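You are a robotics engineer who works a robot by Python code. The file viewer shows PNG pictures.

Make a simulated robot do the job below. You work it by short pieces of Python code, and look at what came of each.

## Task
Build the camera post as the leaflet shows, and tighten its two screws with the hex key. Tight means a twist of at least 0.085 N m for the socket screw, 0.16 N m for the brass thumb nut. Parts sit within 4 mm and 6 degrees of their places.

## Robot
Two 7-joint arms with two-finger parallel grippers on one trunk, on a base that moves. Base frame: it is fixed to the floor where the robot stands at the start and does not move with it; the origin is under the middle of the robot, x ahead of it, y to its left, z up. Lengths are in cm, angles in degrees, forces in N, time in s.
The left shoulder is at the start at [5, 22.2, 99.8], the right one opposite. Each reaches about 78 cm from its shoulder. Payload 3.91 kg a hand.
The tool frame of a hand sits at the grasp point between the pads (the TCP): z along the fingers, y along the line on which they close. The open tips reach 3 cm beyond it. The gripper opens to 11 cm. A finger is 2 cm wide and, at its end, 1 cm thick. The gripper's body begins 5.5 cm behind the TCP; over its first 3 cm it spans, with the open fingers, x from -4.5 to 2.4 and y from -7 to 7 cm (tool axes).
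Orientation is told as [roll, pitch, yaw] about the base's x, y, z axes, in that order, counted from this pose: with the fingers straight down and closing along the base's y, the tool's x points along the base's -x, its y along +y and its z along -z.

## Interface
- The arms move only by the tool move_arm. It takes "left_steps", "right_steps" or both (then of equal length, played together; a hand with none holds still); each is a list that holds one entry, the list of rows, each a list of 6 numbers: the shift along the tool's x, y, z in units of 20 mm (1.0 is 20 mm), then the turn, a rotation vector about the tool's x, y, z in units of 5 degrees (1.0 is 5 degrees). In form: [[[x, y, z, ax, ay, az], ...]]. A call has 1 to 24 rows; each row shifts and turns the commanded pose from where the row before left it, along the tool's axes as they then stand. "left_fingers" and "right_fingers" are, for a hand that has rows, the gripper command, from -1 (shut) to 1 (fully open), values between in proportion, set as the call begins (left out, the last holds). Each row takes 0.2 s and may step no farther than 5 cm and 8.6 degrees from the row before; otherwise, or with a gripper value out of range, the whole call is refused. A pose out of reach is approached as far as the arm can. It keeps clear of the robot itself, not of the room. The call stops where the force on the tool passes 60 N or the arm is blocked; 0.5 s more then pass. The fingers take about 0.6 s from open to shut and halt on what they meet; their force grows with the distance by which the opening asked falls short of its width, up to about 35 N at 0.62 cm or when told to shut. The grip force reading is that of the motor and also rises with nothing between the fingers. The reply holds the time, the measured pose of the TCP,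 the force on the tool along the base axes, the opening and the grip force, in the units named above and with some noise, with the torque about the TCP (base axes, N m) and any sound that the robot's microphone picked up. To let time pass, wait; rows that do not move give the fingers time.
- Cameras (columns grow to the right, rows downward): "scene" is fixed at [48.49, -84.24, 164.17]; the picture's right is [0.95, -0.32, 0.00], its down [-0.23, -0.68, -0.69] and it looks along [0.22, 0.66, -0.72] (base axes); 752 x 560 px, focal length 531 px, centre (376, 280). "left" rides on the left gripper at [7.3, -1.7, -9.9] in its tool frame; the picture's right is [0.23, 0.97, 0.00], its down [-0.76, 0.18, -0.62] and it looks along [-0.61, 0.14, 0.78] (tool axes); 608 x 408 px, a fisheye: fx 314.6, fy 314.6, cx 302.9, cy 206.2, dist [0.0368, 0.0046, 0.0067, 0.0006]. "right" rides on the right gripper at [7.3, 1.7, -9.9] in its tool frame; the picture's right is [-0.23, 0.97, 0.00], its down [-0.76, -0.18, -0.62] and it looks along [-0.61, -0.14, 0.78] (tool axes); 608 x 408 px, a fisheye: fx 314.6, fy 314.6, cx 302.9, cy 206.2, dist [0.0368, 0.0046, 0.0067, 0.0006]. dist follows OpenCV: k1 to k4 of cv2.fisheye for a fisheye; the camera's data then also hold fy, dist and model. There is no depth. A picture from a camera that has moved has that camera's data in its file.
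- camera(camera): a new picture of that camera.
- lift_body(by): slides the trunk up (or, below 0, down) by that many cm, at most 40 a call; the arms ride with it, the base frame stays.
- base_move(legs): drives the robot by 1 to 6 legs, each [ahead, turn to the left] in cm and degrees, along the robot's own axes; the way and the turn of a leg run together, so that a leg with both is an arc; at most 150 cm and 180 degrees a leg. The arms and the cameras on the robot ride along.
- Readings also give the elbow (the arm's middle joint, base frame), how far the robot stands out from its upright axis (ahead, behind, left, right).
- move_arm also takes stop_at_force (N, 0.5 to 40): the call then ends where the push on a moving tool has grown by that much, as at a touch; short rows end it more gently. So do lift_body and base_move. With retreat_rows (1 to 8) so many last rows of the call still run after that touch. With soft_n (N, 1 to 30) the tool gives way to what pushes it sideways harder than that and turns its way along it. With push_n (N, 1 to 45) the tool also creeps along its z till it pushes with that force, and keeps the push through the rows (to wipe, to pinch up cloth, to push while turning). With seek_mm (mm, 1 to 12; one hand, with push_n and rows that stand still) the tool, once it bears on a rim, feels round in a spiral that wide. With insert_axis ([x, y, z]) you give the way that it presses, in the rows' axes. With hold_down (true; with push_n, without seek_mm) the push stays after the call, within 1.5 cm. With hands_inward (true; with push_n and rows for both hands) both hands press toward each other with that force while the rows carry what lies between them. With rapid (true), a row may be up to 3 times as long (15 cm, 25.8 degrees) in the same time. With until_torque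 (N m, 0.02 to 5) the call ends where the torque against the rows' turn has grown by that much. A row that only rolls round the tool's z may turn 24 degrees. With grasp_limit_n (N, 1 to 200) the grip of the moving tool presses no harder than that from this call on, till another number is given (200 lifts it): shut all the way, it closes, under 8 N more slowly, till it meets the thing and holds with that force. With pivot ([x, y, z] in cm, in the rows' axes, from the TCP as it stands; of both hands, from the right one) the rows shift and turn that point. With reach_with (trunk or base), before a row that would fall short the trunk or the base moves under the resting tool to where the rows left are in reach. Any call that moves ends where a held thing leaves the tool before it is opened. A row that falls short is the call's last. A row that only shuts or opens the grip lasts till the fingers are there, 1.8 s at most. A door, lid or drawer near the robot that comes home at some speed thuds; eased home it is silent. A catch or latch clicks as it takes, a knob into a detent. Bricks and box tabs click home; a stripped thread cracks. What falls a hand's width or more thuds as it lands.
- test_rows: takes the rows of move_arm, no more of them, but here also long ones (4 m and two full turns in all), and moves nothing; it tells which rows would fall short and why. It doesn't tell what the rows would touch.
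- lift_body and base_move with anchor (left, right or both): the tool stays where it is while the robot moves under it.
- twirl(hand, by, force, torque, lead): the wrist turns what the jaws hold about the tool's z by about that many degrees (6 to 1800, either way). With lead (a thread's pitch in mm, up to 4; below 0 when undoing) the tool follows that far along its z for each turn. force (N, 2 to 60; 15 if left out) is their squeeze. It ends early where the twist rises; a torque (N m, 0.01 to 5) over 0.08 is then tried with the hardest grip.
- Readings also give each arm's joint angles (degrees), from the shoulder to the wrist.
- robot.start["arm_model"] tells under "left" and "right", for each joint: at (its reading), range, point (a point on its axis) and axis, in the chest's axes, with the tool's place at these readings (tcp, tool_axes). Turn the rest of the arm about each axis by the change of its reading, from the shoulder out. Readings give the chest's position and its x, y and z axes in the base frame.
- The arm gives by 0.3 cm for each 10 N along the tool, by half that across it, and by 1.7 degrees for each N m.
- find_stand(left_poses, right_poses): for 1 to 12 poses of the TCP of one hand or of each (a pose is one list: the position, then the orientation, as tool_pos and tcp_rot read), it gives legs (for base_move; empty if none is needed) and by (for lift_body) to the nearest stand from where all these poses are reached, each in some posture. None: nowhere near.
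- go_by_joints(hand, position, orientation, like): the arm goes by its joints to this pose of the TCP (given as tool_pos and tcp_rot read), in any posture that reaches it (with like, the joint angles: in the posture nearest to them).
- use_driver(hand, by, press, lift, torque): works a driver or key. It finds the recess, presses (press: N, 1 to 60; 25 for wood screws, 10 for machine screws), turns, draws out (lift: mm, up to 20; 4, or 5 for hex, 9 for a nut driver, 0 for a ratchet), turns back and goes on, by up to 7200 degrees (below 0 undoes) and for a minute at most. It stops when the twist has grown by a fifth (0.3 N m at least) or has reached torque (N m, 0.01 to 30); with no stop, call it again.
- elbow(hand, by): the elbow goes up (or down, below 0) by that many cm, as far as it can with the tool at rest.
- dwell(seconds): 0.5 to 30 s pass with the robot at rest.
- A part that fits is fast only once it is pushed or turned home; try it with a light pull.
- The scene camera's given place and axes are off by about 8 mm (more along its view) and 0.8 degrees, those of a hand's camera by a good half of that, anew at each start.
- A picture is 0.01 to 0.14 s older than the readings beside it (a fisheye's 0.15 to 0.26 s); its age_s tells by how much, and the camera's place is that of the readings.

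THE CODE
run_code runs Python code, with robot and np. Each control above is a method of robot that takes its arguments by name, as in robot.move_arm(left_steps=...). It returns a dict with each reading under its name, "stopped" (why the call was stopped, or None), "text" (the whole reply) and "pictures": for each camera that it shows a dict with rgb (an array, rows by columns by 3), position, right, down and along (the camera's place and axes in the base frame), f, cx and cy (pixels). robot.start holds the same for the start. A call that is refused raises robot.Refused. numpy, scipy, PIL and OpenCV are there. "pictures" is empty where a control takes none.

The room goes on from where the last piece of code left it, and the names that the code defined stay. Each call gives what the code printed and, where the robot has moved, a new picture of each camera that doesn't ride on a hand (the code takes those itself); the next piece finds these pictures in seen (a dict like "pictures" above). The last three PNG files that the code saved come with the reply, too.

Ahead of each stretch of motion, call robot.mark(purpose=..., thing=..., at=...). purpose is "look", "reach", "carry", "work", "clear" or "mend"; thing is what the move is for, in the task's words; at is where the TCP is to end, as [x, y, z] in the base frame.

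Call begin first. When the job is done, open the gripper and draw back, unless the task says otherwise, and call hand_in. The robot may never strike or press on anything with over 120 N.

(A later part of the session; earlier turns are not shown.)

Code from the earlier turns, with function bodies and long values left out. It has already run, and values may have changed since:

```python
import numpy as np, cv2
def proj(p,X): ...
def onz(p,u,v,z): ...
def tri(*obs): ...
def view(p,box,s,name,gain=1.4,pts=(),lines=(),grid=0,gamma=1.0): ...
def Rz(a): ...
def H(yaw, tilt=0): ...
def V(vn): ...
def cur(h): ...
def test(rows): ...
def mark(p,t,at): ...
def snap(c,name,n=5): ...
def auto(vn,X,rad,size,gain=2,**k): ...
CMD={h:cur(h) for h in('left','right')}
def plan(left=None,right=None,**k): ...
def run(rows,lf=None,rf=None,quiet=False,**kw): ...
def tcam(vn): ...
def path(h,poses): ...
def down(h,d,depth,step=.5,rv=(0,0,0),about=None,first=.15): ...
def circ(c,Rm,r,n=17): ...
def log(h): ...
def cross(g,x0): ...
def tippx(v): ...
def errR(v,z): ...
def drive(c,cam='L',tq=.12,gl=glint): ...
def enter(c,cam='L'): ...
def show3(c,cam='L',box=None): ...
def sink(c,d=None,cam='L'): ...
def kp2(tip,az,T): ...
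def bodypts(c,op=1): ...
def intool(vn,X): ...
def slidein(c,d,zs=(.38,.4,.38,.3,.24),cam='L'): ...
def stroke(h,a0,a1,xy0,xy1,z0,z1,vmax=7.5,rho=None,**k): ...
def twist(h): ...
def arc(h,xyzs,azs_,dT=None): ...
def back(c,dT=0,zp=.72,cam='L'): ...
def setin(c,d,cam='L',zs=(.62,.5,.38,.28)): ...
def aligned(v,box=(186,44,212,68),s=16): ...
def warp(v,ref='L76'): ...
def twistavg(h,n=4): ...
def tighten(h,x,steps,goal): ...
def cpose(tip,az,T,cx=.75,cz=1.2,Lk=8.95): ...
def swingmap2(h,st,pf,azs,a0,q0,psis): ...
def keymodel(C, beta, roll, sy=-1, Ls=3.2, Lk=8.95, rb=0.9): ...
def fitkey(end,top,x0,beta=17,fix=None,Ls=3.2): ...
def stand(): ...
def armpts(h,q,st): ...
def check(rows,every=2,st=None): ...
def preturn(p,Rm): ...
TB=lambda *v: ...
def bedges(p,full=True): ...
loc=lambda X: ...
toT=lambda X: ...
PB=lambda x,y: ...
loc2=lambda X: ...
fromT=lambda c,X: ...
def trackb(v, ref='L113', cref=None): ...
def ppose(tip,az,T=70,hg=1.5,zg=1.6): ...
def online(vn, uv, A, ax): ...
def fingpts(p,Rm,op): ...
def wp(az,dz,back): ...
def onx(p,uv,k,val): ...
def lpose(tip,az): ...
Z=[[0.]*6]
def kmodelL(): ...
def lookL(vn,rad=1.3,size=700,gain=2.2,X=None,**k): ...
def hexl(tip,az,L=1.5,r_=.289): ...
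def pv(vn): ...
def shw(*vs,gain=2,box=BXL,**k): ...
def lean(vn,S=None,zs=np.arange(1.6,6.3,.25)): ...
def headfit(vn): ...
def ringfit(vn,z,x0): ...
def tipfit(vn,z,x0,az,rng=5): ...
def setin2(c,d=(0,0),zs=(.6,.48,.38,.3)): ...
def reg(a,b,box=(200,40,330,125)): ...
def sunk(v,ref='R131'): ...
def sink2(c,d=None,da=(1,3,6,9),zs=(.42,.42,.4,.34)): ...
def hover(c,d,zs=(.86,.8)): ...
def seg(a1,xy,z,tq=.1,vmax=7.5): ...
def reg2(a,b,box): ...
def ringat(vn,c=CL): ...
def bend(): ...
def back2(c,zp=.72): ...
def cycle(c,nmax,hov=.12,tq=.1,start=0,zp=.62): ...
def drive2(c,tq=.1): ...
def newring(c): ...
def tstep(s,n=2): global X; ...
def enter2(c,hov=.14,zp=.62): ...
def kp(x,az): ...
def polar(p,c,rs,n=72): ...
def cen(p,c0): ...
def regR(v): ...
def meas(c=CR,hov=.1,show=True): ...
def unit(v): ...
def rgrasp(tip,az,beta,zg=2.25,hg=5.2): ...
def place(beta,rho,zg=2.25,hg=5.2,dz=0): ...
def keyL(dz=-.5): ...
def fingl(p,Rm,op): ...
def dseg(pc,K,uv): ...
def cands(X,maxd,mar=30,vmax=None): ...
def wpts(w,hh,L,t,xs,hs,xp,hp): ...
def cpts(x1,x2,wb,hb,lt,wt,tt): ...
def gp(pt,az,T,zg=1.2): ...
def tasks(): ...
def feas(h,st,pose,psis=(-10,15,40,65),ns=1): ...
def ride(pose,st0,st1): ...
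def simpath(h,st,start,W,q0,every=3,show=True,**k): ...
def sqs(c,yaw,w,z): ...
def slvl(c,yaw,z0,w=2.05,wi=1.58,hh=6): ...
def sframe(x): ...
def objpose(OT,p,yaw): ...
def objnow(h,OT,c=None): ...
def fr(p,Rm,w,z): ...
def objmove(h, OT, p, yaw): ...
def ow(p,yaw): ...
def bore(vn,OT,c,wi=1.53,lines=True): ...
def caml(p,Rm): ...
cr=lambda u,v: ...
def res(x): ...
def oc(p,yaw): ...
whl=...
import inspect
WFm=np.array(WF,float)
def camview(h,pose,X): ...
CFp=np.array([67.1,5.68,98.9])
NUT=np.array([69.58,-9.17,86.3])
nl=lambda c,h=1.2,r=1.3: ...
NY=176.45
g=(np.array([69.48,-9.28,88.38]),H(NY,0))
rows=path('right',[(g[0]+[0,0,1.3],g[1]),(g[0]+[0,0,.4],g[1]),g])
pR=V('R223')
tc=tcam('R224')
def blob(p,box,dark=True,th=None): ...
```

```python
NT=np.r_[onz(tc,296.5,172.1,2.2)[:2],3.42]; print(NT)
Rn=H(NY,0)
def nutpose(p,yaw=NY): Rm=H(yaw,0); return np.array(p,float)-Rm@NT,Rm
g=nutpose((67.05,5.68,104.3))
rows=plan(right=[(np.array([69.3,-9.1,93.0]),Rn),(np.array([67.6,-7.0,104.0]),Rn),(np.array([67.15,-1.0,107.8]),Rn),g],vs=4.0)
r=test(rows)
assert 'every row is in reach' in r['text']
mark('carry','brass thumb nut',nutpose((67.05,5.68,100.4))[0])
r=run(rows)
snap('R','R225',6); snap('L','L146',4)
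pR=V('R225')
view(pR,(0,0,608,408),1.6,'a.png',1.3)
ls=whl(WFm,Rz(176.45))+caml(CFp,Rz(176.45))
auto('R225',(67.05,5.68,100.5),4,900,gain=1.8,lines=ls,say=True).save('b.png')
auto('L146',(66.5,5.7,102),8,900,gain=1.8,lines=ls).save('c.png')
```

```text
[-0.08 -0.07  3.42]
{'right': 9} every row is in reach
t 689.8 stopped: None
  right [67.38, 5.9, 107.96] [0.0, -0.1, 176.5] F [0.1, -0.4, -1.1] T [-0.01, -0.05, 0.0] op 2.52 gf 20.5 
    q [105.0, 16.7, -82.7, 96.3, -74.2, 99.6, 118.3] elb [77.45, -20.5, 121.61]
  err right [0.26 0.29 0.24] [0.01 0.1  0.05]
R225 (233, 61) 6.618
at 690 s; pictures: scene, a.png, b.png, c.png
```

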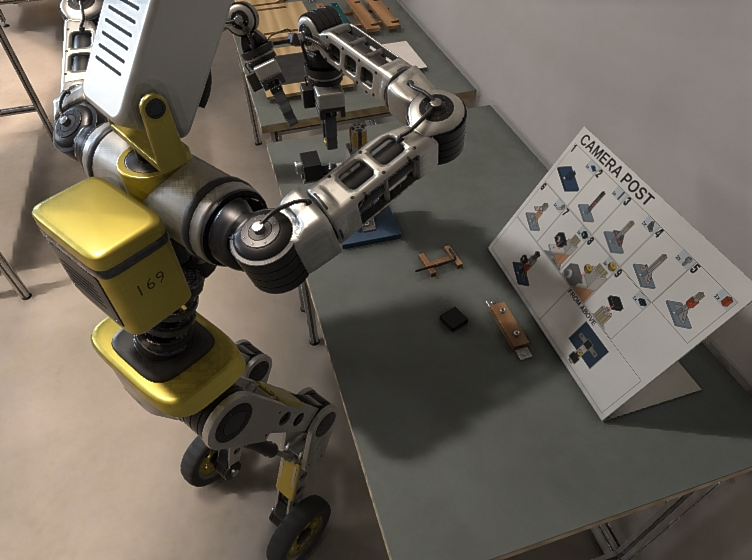

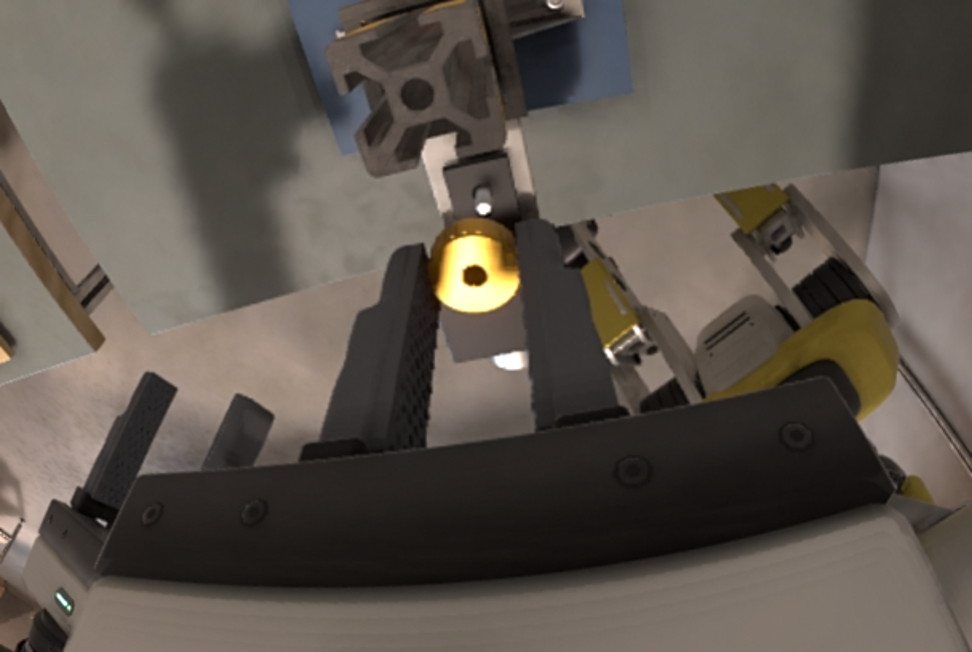

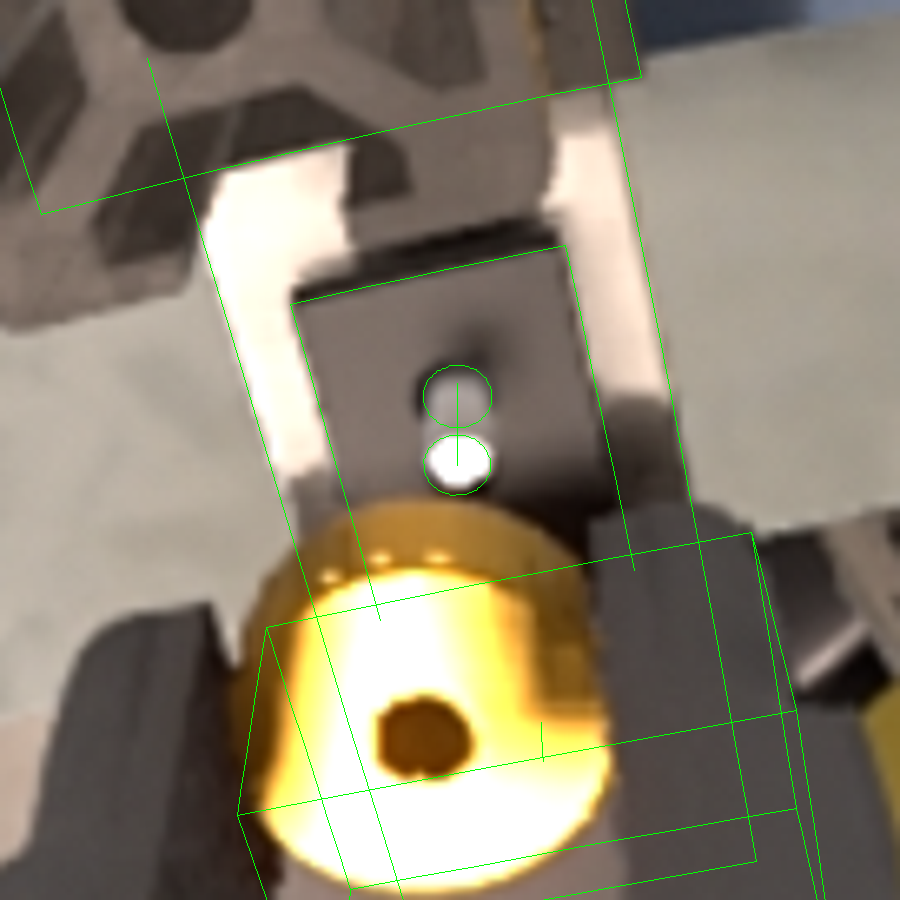

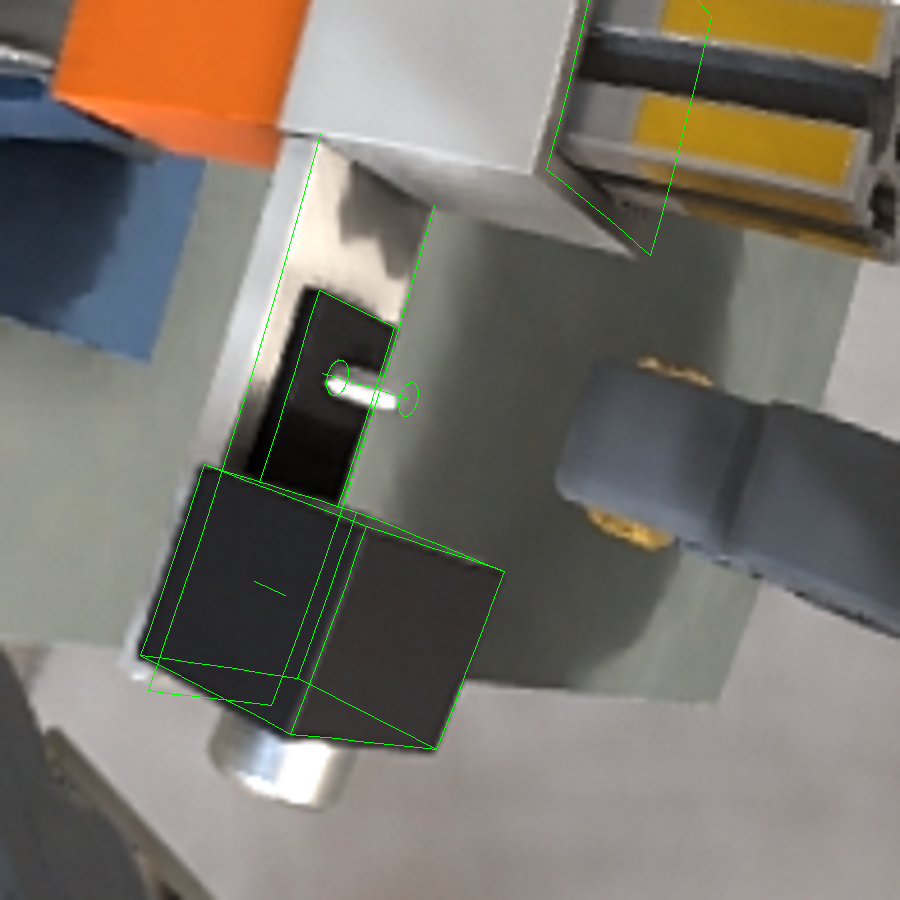

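```python
for z in(100.6,100.8):
    X=onz(pR,302.0,130.2,z); print(X,intool('R225',X))
X=onz(pR,233+456/6.618-.5,61+398/6.618-.5,99.25);print(X,intool('R225',X))
print(tri((pR,302.0,130.2),(V('L146'),*proj(V('L146'),(67.1,5.68,100.65)))))
# post top
for z in (107.7,107.9,108.1): print(onz(pR,417/1.6-.5,95/1.6-.5,z))
print(onz(tcam('R225'),233+424/6.618-.5,61+738/6.618-.5,2.2))
pt=np.array([73.05,5.3,107.9])
auto('R225',pt,2.6,800,gain=1.8,lines=fr(pt,Rz(176.45),1.5,0)+circ(pt,np.eye(3),.34),say=True).save('a.png')
auto('L146',pt,3.5,800,gain=1.5,lines=fr(pt,Rz(176.45),1.5,0)+circ(pt,np.eye(3),.34),say=True).save('b.png')
print(cur('right')[0],pR['position']-Rn@np.array(tcam('R225')['position']))
```

```text
[ 67.04   5.67 100.6 ] [-0.4   0.11  7.3 ]
[ 67.13   5.65 100.8 ] [-0.31  0.13  7.1 ]
[67.1   5.7  99.25] [-0.34  0.08  8.65]
(array([ 67.08,   5.67, 100.65]), [0.02, 0.02])
[ 73.     5.29 107.7 ]
[ 73.03   5.25 107.9 ]
[ 73.07   5.21 108.1 ]
[-0.07 -0.06  2.2 ]
R225 (176, -24) 4.878
L146 (552, 21) 8.696
[ 67.38   5.9  107.96] [ 67.47   5.78 107.89]
at 690 s; pictures: a.png, b.png
```

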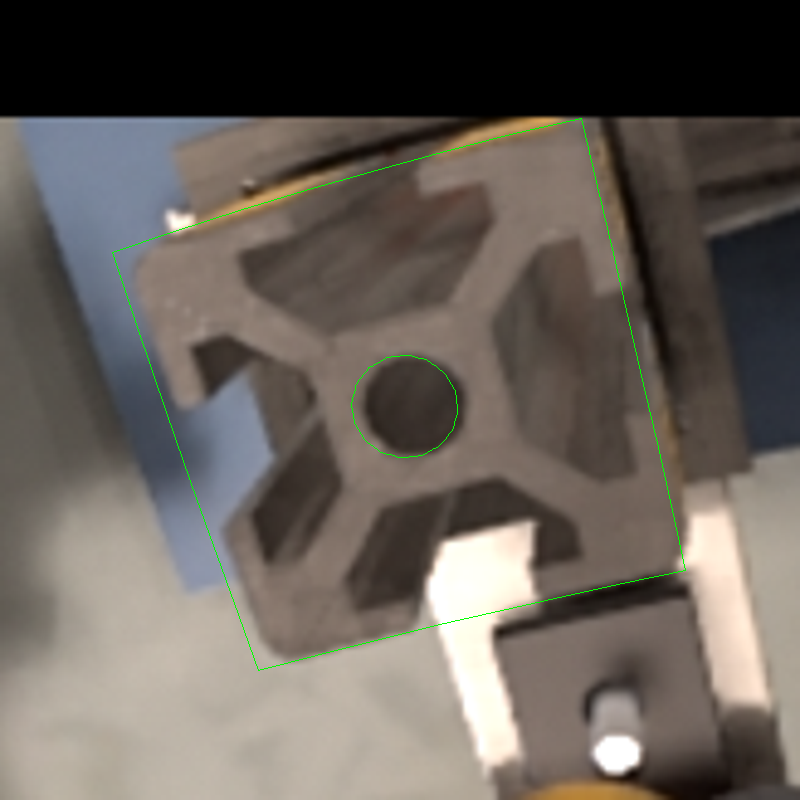

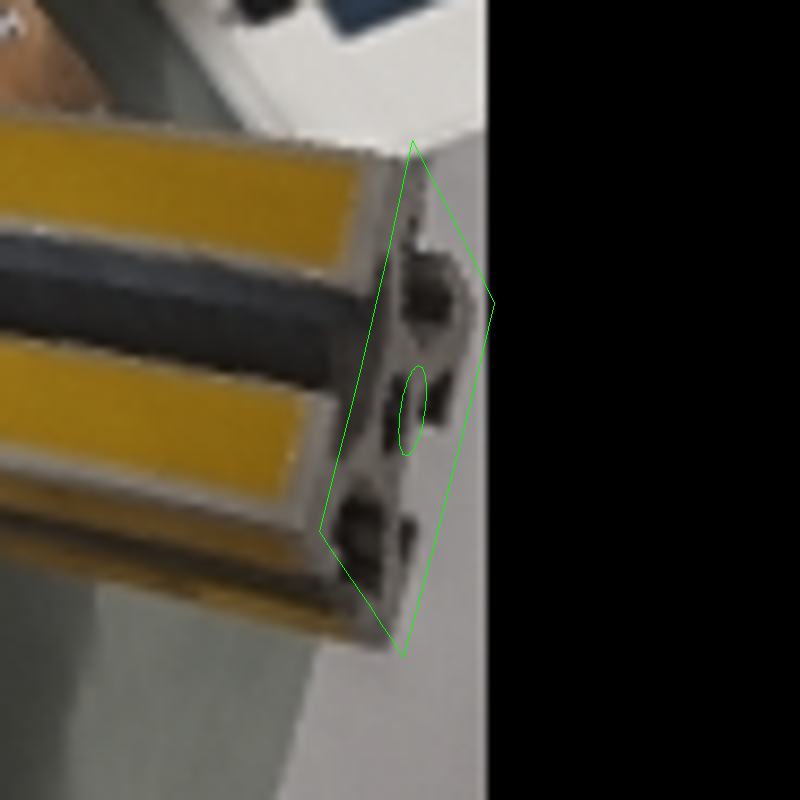

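```python
d=Rn@np.array([-0.28,0.16,0]); print(d)
c0=CMD['right']
rows=path('right',[(c0[0]+d*.6+[0,0,-1.0],Rn),(c0[0]+d+[0,0,-2.4],Rn),(c0[0]+d+[0,0,-3.2],Rn)])
r=run(rows)
snap('R','R226',8); snap('L','L147',4)
pR=V('R226')
auto('R226',(67.05,5.68,100.5),4,900,gain=1.8,lines=ls,say=True).save('b.png')
auto('L147',(66.5,5.7,102),8,900,gain=1.8,lines=ls).save('c.png')
print(intool('R226',(67.1,5.68,100.7)))
```

```text
[-0.29 -0.14  0.  ]
t 690.8 stopped: None
  right [66.91, 5.52, 104.47] [0.0, -0.1, 176.5] F [0.9, 0.2, -0.2] T [0.01, -0.01, -0.01] op 2.52 gf 20.5 
    q [101.8, 17.7, -85.0, 100.5, -77.2, 96.2, 120.4] elb [78.36, -20.45, 120.04]
  err right [ 0.08  0.05 -0.05] [0.01 0.1  0.05]
R226 (211, 67) 5.488
[ 0.23 -0.21  3.73]
at 691 s; pictures: scene, b.png, c.png
```

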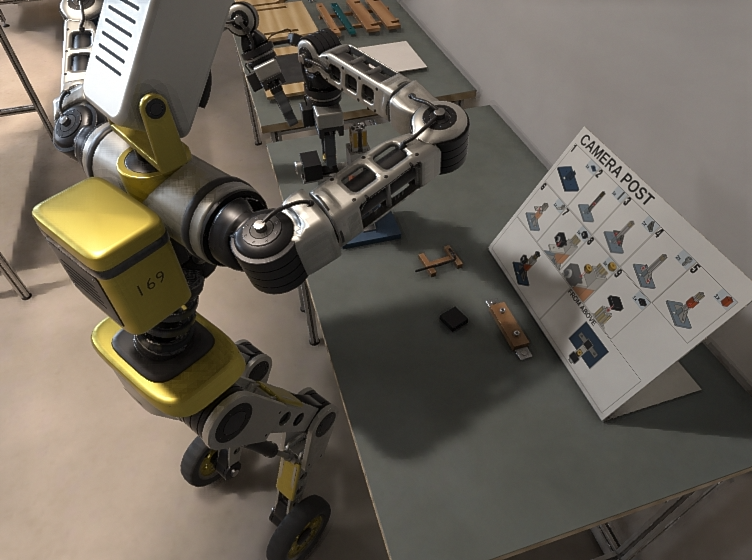

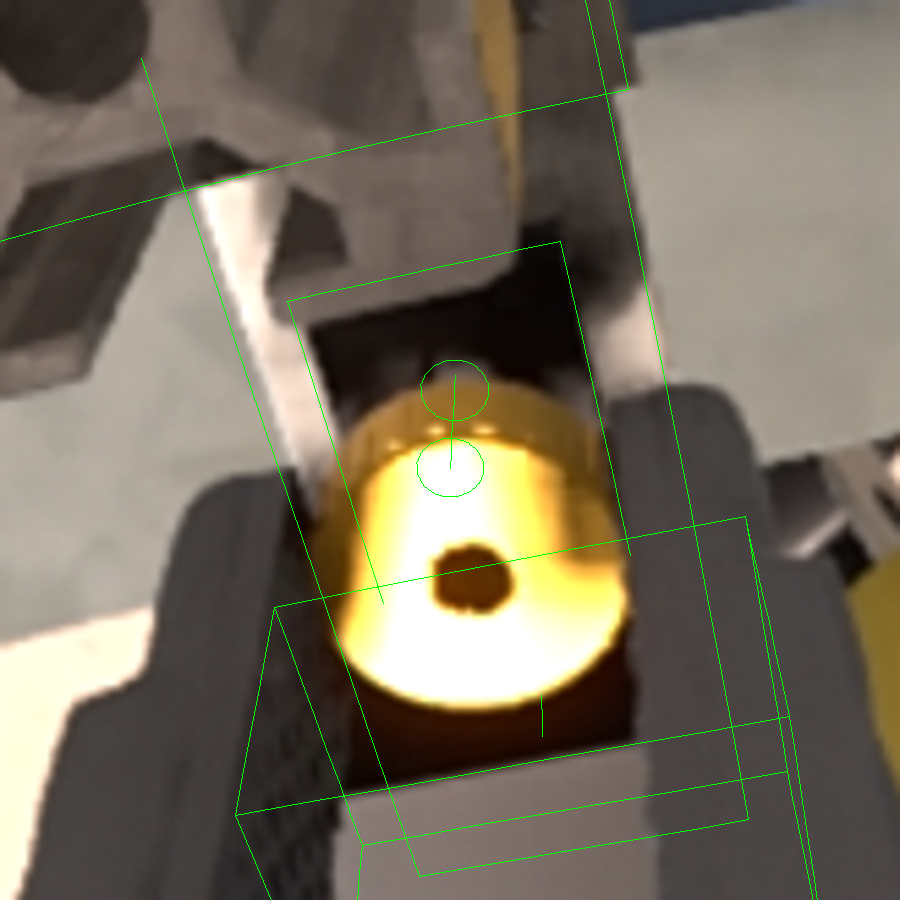

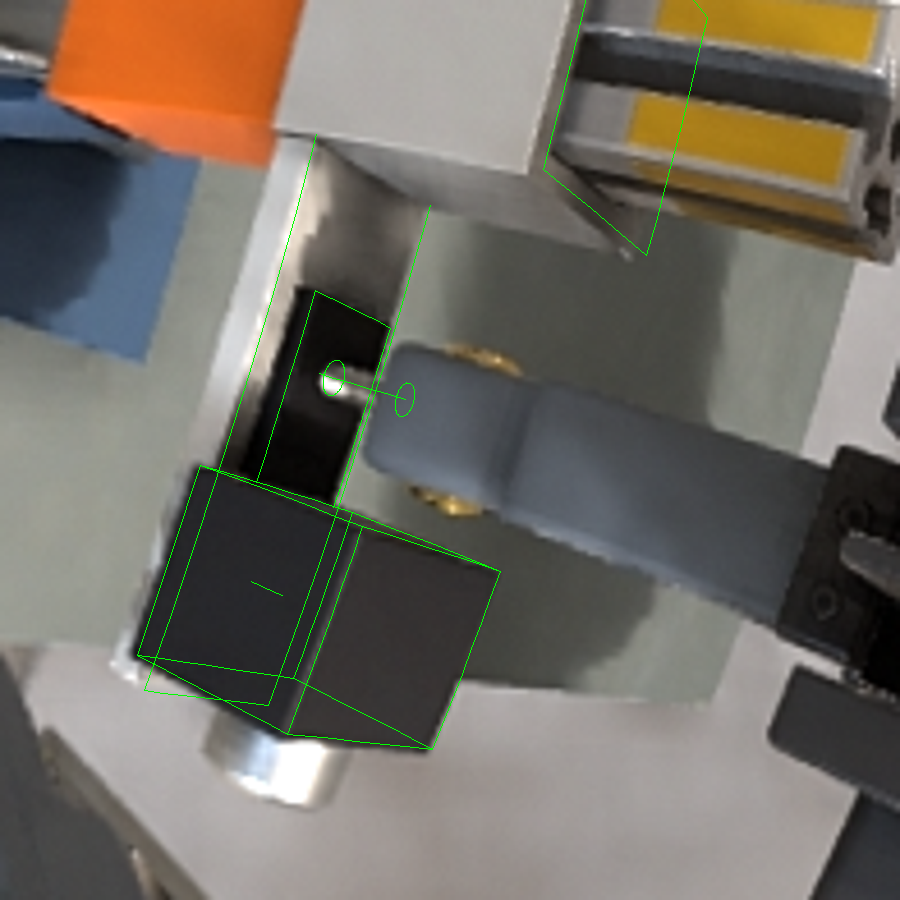

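```python
pt=np.array([73.025,5.265,107.8])
def lsx(o): 
    o=np.array(o,float)
    return [np.array(l)+o for l in whl(WFm,Rz(176.45))+caml(CFp,Rz(176.45))+fr(pt,Rz(176.45),1.5,0)+circ(pt,np.eye(3),.33)]
view(V('R225'),(190,0,370,220),4.5,'a.png',1.8,lines=lsx((0,0,0)),grid=20)
view(V('R226'),(140,0,370,250),4.0,'b.png',1.8,lines=lsx((0,0,0)),grid=20)
view(V('R226'),(255,105,335,165),12,'c.png',3.5,grid=10,gamma=.8)
```

```text
at 691 s; pictures: a.png, b.png, c.png
```

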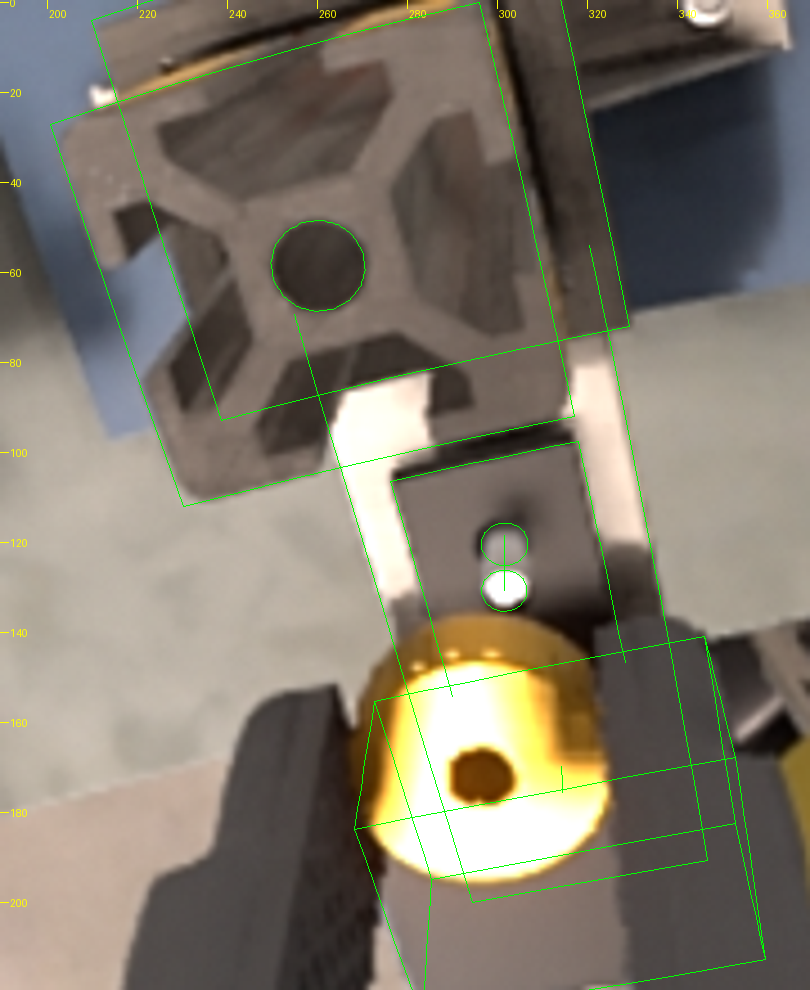

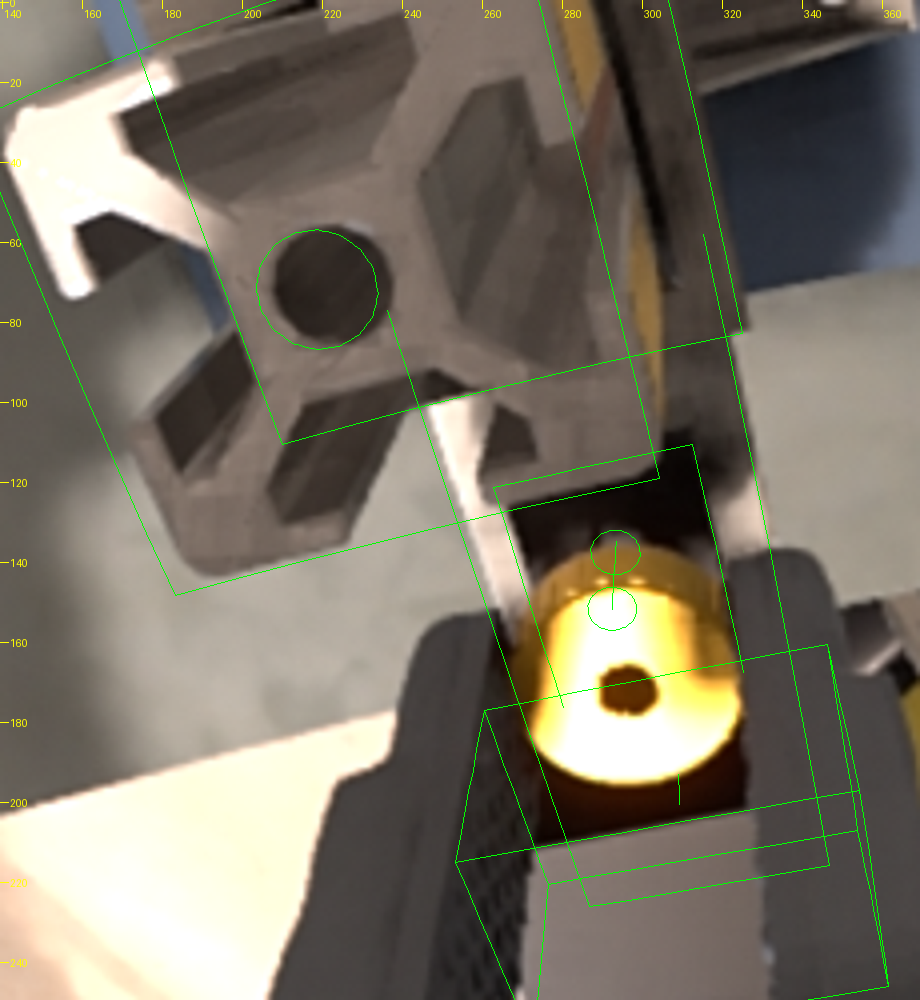

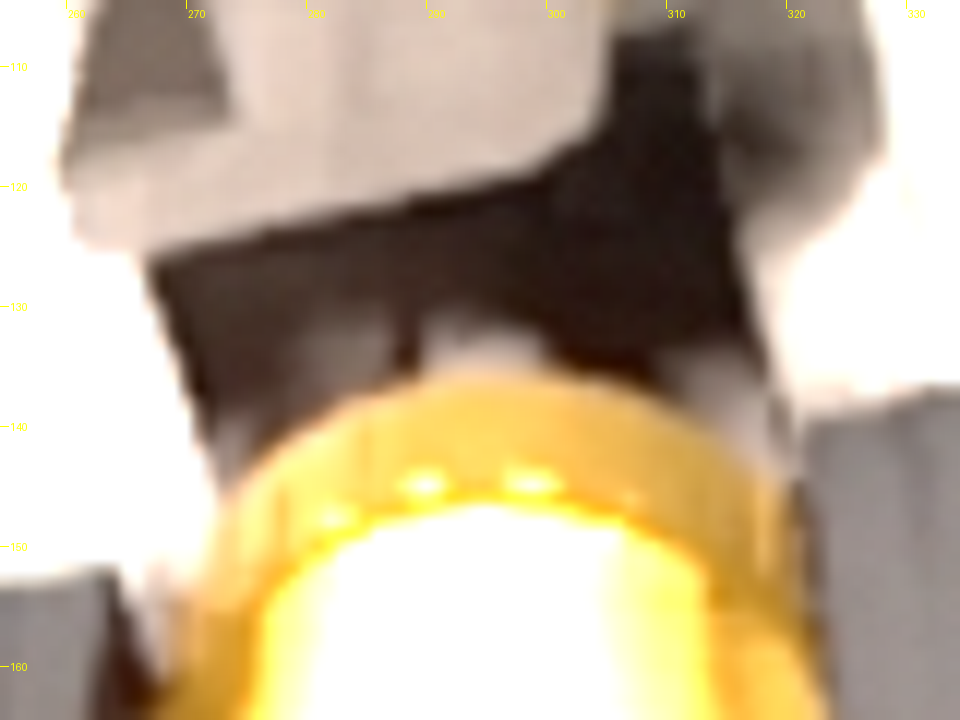

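```python
c0=CMD['right']
r=run(path('right',[(c0[0]+[0.28,0.03,0],Rn)]))
snap('R','R227',8); snap('L','L148',6)
view(V('R227'),(140,0,370,250),4.0,'b.png',1.8,lines=lsx((0,0,0)),grid=20)
auto('L148',(67,5.7,101),3.5,900,gain=1.8,lines=ls,say=True).save('c.png')
print(intool('R227',(67.1,5.68,100.7)))
```

```text
t 691.5 stopped: None
  right [67.28, 5.64, 104.53] [0.0, -0.1, 176.5] F [-0.9, -0.5, -0.1] T [0.01, 0.0, 0.01] op 2.52 gf 20.4 
    q [101.8, 17.8, -85.0, 99.9, -77.3, 96.4, 119.7] elb [78.09, -21.02, 119.77]
  err right [0.17 0.14 0.01] [0.01 0.1  0.05]
L148 (448, 83) 10.465
[-0.06 -0.13  3.78]
at 691 s; pictures: scene, b.png, c.png
```

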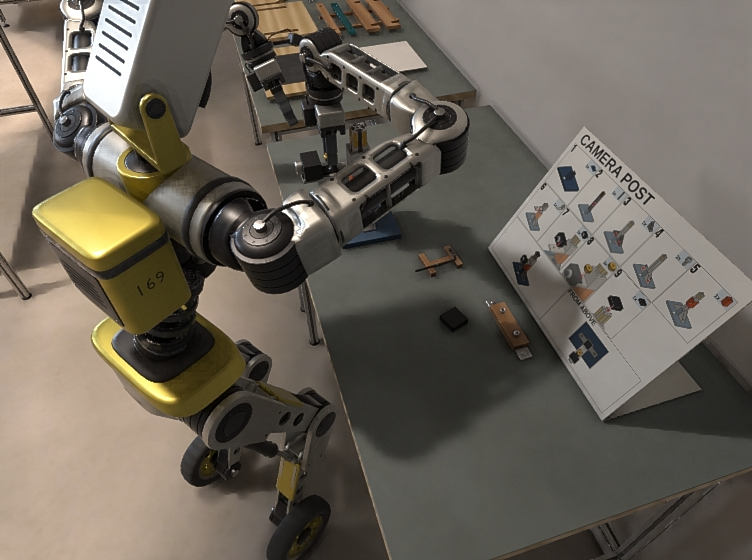

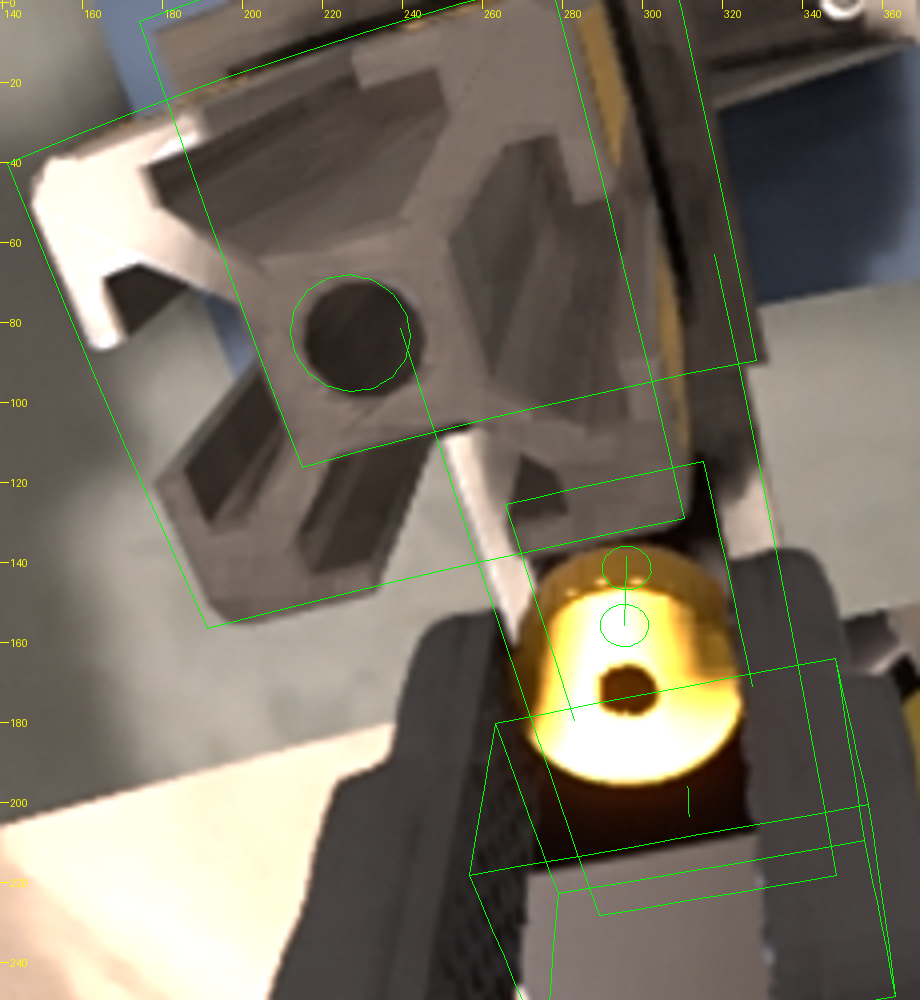

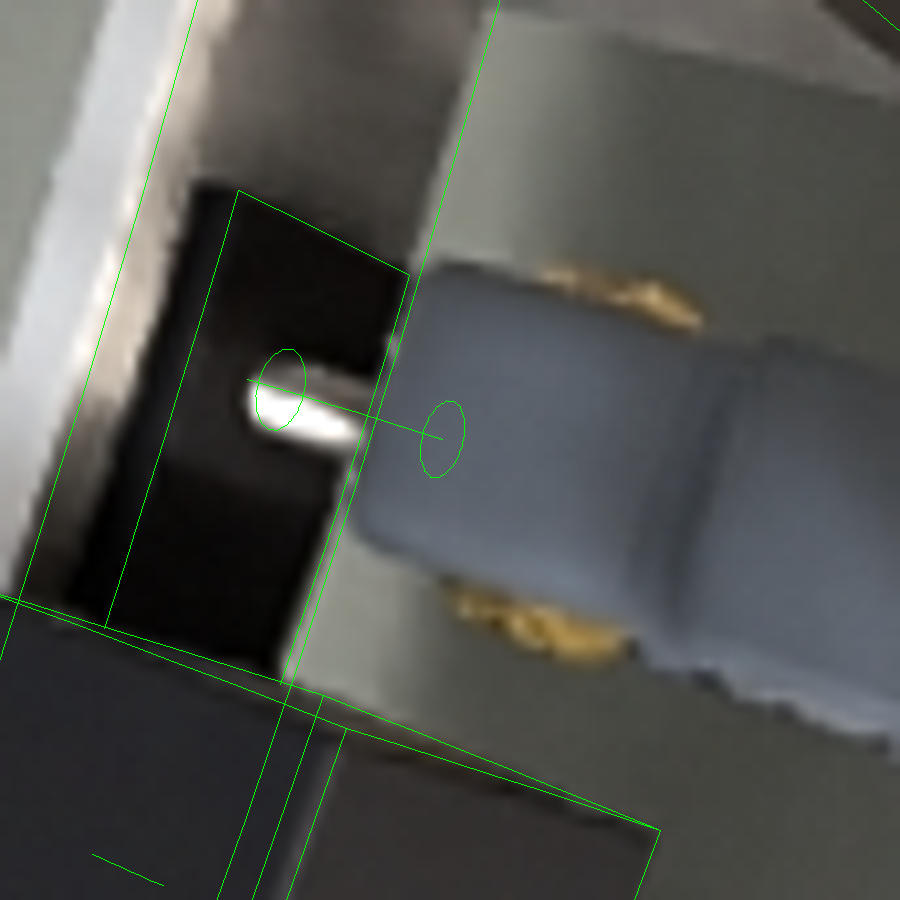

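```python
ax=np.array([67.06,5.68,0])
l2=[[ax+[0,0,99.25],ax+[0,0,103]]]+nl(ax+[0,0,102.3],1.2,1.33)+[[ax+[s*.3,0,99.25],ax+[s*.3,0,100.7]] for s in(-1,1)]
auto('L148',(67,5.7,101),3.0,900,gain=2.2,lines=l2,say=True,gamma=.8).save('c.png')
auto('L147',(67,5.7,101),3.0,900,gain=2.2,lines=l2,say=True,gamma=.8).save('b.png')
auto('L146',(67,5.7,102.5),4.5,900,gain=2.2,lines=l2,say=True,gamma=.8).save('a.png')
```

```text
L148 (454, 89) 12.162
L147 (454, 89) 12.162
L146 (451, 75) 8.036
at 691 s; pictures: c.png, b.png, a.png
```

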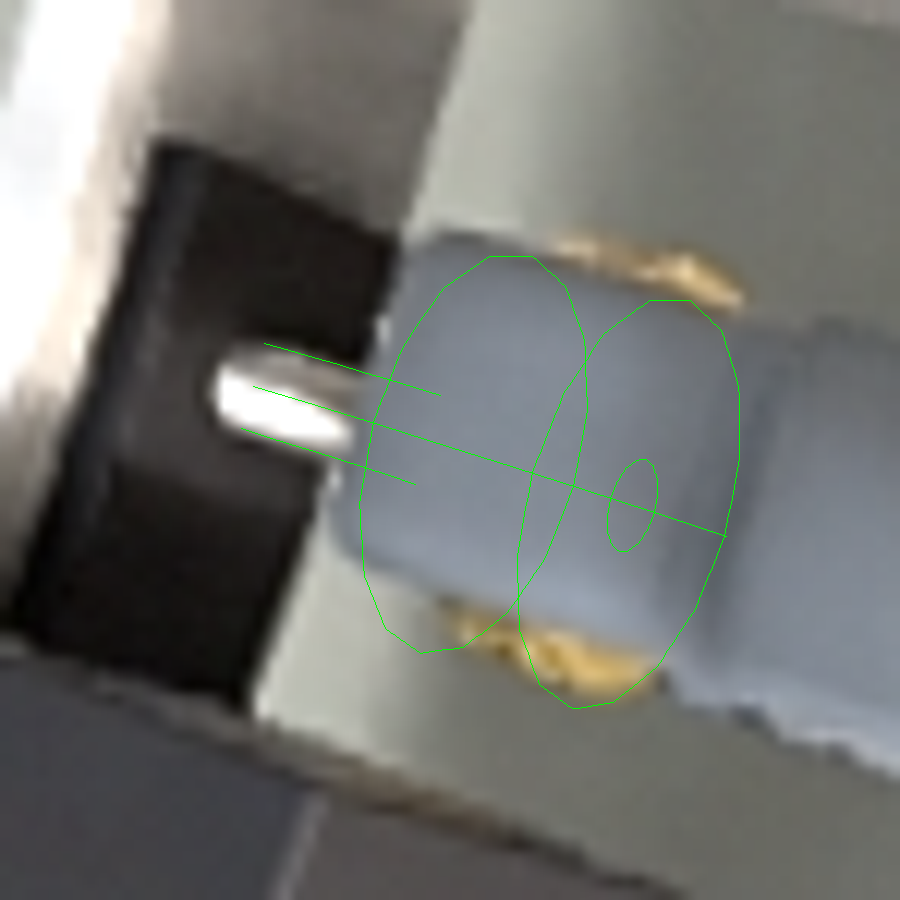

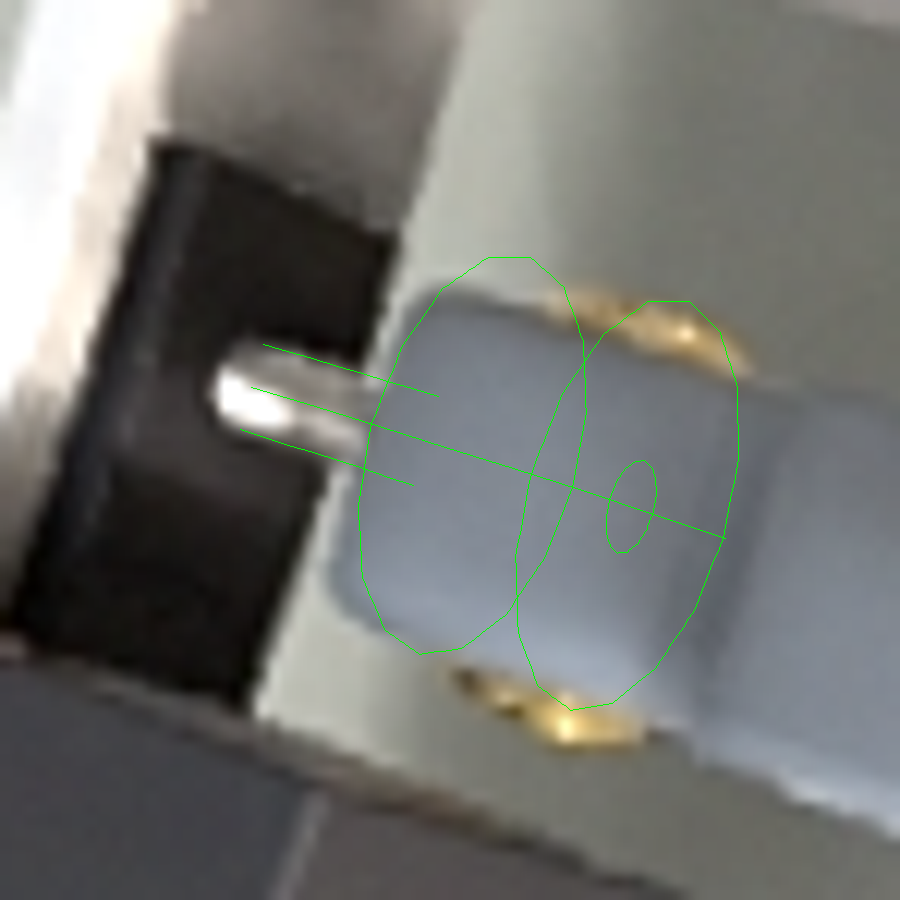

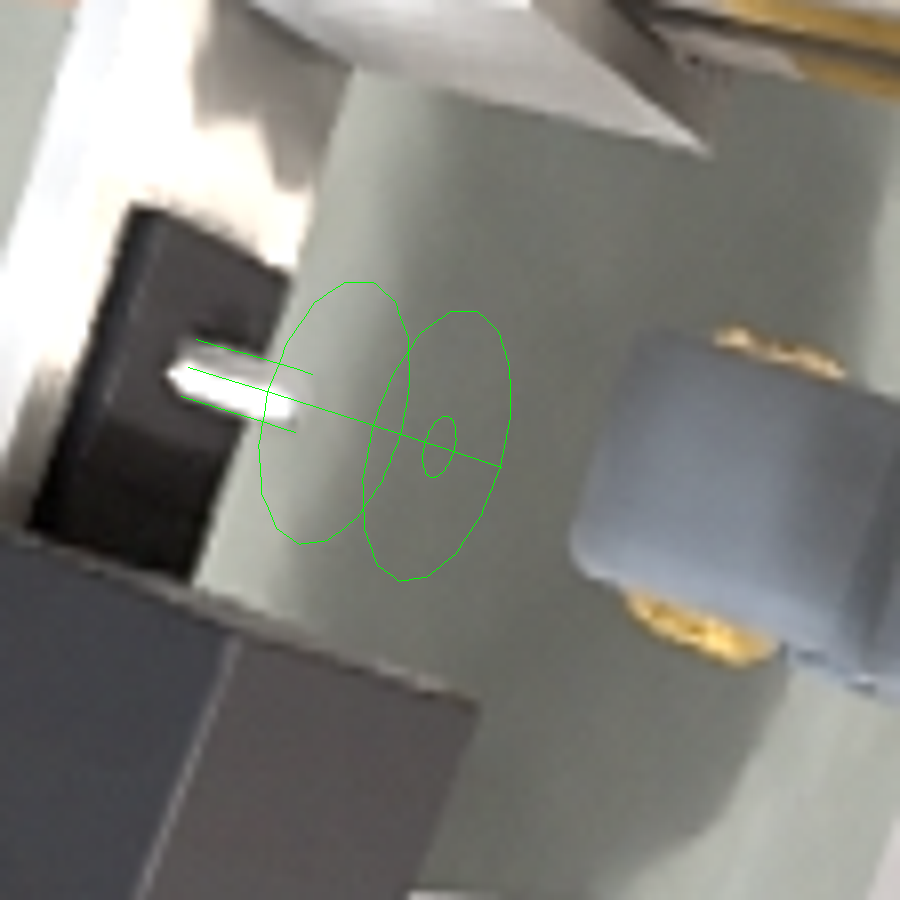

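```python
rows=down('right',(-0.13,0,0),1.6,step=.15,first=.05)
r=run(rows,soft_n=2,stop_at_force=4)
snap('R','R228',6); snap('L','L149',6)
view(V('R228'),(140,0,370,250),4.0,'b.png',1.8,lines=lsx((0,0,0)),grid=20)
auto('L149',(67,5.7,101),3.0,900,gain=2.2,lines=l2,say=True,gamma=.8).save('c.png')
print(intool('R228',(67.1,5.68,100.7)))
```

```text
t 694.5 stopped: stopped in row 12 (right hand): the force on the tool changed by as much as was asked; the commanded pose now lies on the row's line, as far along as the tool got
  right [66.97, 5.59, 103.32] [0.0, -0.1, 176.5] F [0.7, 0.0, -0.7] T [0.02, -0.03, 0.0] op 2.52 gf 20.6 
    q [100.6, 17.7, -86.0, 100.8, -78.6, 95.1, 120.3] elb [78.09, -20.95, 119.26]
  err right [0. 0. 0.] [0. 0. 0.]
L149 (454, 89) 12.162
[ 0.05 -0.17  2.52]
at 694 s; pictures: scene, b.png, c.png
```

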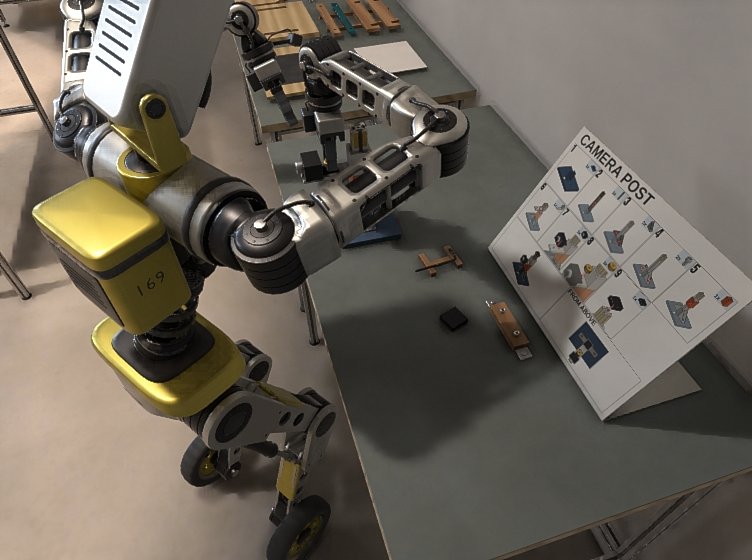

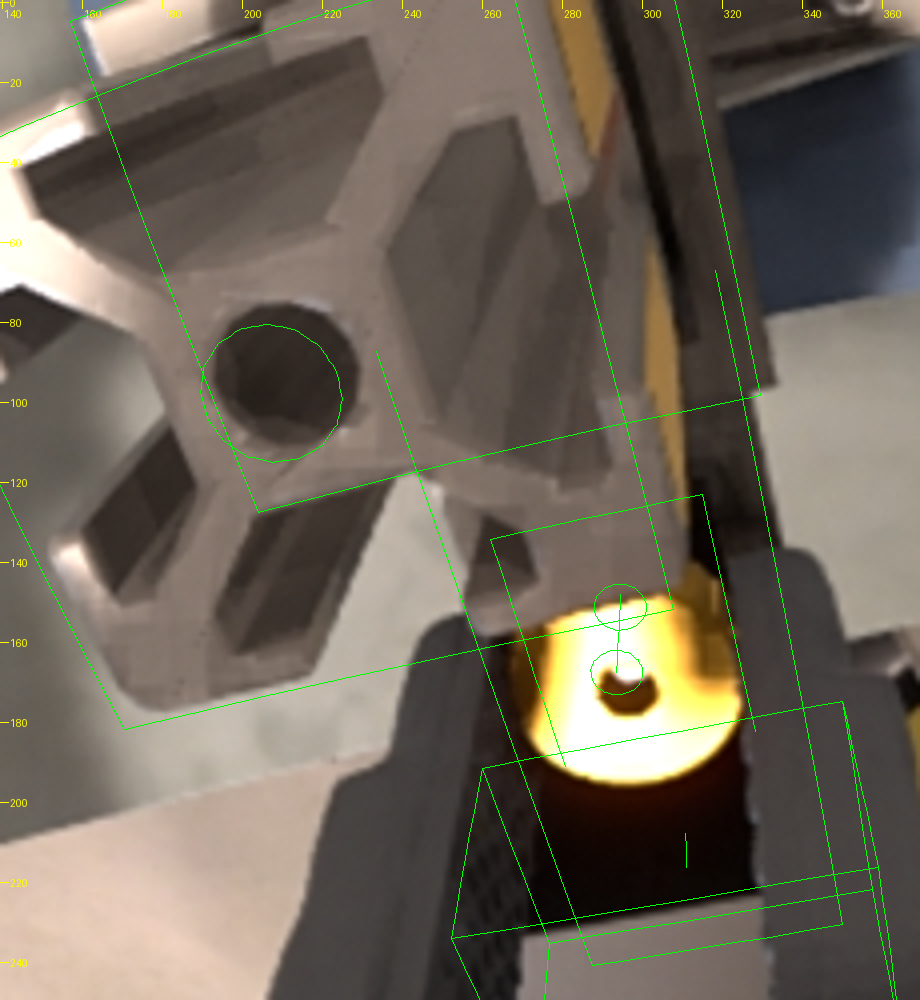

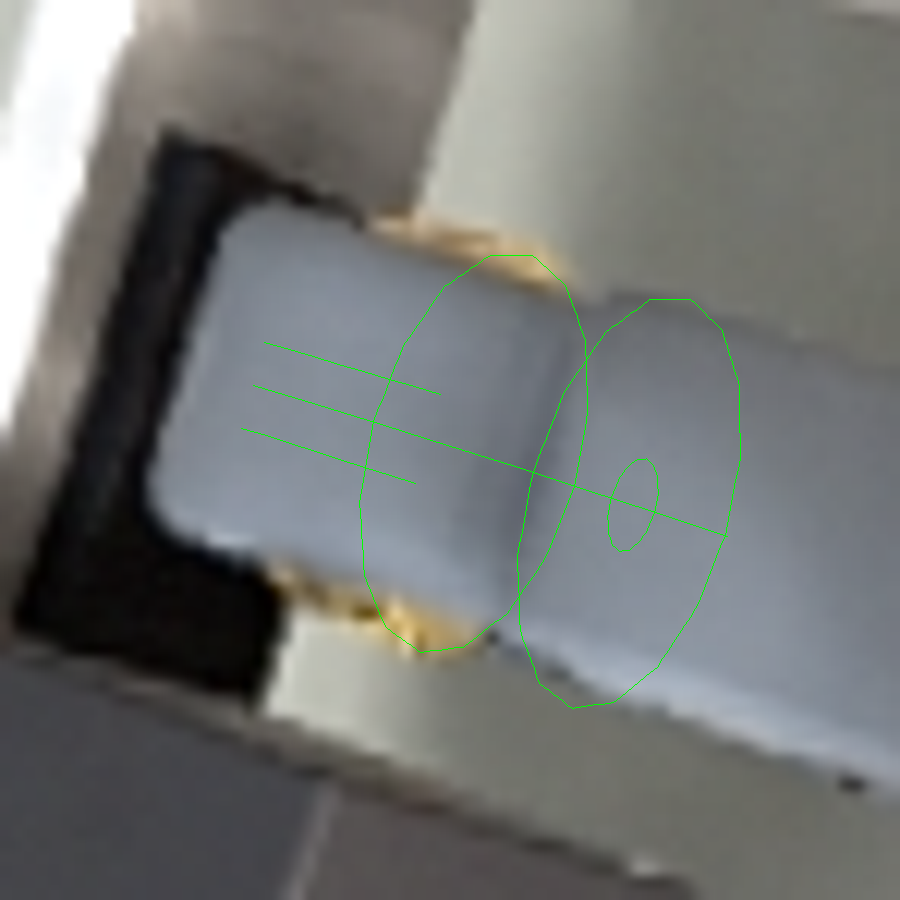

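```python
roll=lambda deg,n: [[0,0,0,0,0,deg/n/5]]*n
mark('work','brass thumb nut',cur('right')[0])
rows={'right':Z+roll(26,4)}
r=run(rows,push_n=3)
print(r['text'])
snap('R','R229',6); snap('L','L150',6)
view(V('R229'),(200,60,400,260),4.5,'b.png',1.8,grid=20)
auto('L150',(67,5.7,101),4.5,900,gain=2.2,lines=l2,say=True,gamma=.8).save('c.png')
```

```text
t 695.9 stopped: None
  right [66.98, 5.74, 103.27] [-0.1, 0.0, 150.4] F [-1.5, 0.0, 2.3] T [0.1, -0.07, 0.03] op 2.52 gf 20.3 
    q [101.9, 17.7, -87.5, 100.8, -77.8, 93.8, 146.3] elb [78.34, -21.08, 119.66]
  err right [0. 0. 0.] [0. 0. 0.]
time: 695.9
left_tool_pos: [61.91, 22.65, 104.52]
left_tcp_rot: [22.6, 15.6, -176.9]
left_wrist_force: [0.1, -0.1, -0.4]
left_ft_torque: [0.02, 0.0, 0.02]
left_opening: 7.45
left_grasp_force: 0.0
left_joint angles: [119.6, 52.8, -113.5, 105.3, -54.7, 65.4, 10.7]
left_elbow: [28.51, 35.59, 122.81]
right_tool_pos: [66.98, 5.74, 103.27]
right_tcp_rot: [-0.1, 0.0, 150.4]
right_wrist_force: [-1.5, 0.0, 2.3]
right_ft_torque: [0.1, -0.07, 0.03]
right_opening: 2.52
right_grasp_force: 20.3
right_joint angles: [101.9, 17.7, -87.5, 100.8, -77.8, 93.8, 146.3]
right_elbow: [78.34, -21.08, 119.66]
right joints allow a turn about the tool's z of: [70.0, -320.0]
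trunk travel left (down, up): [-38.1, 10.2]
robot x, y, heading: [34.16, -14.17, 33.1]
stands out: [52.6, 29.3, 51.9, 34.4]
chest position: [34.14, -14.23, 113.9]
chest axes: [[0.8393, 0.5437, 0.0003], [-0.5437, 0.8393, -0.0001], [-0.0003, 0.0, 1.0]]
L150 (436, 71) 8.182
at 696 s; pictures: scene, b.png, c.png
```

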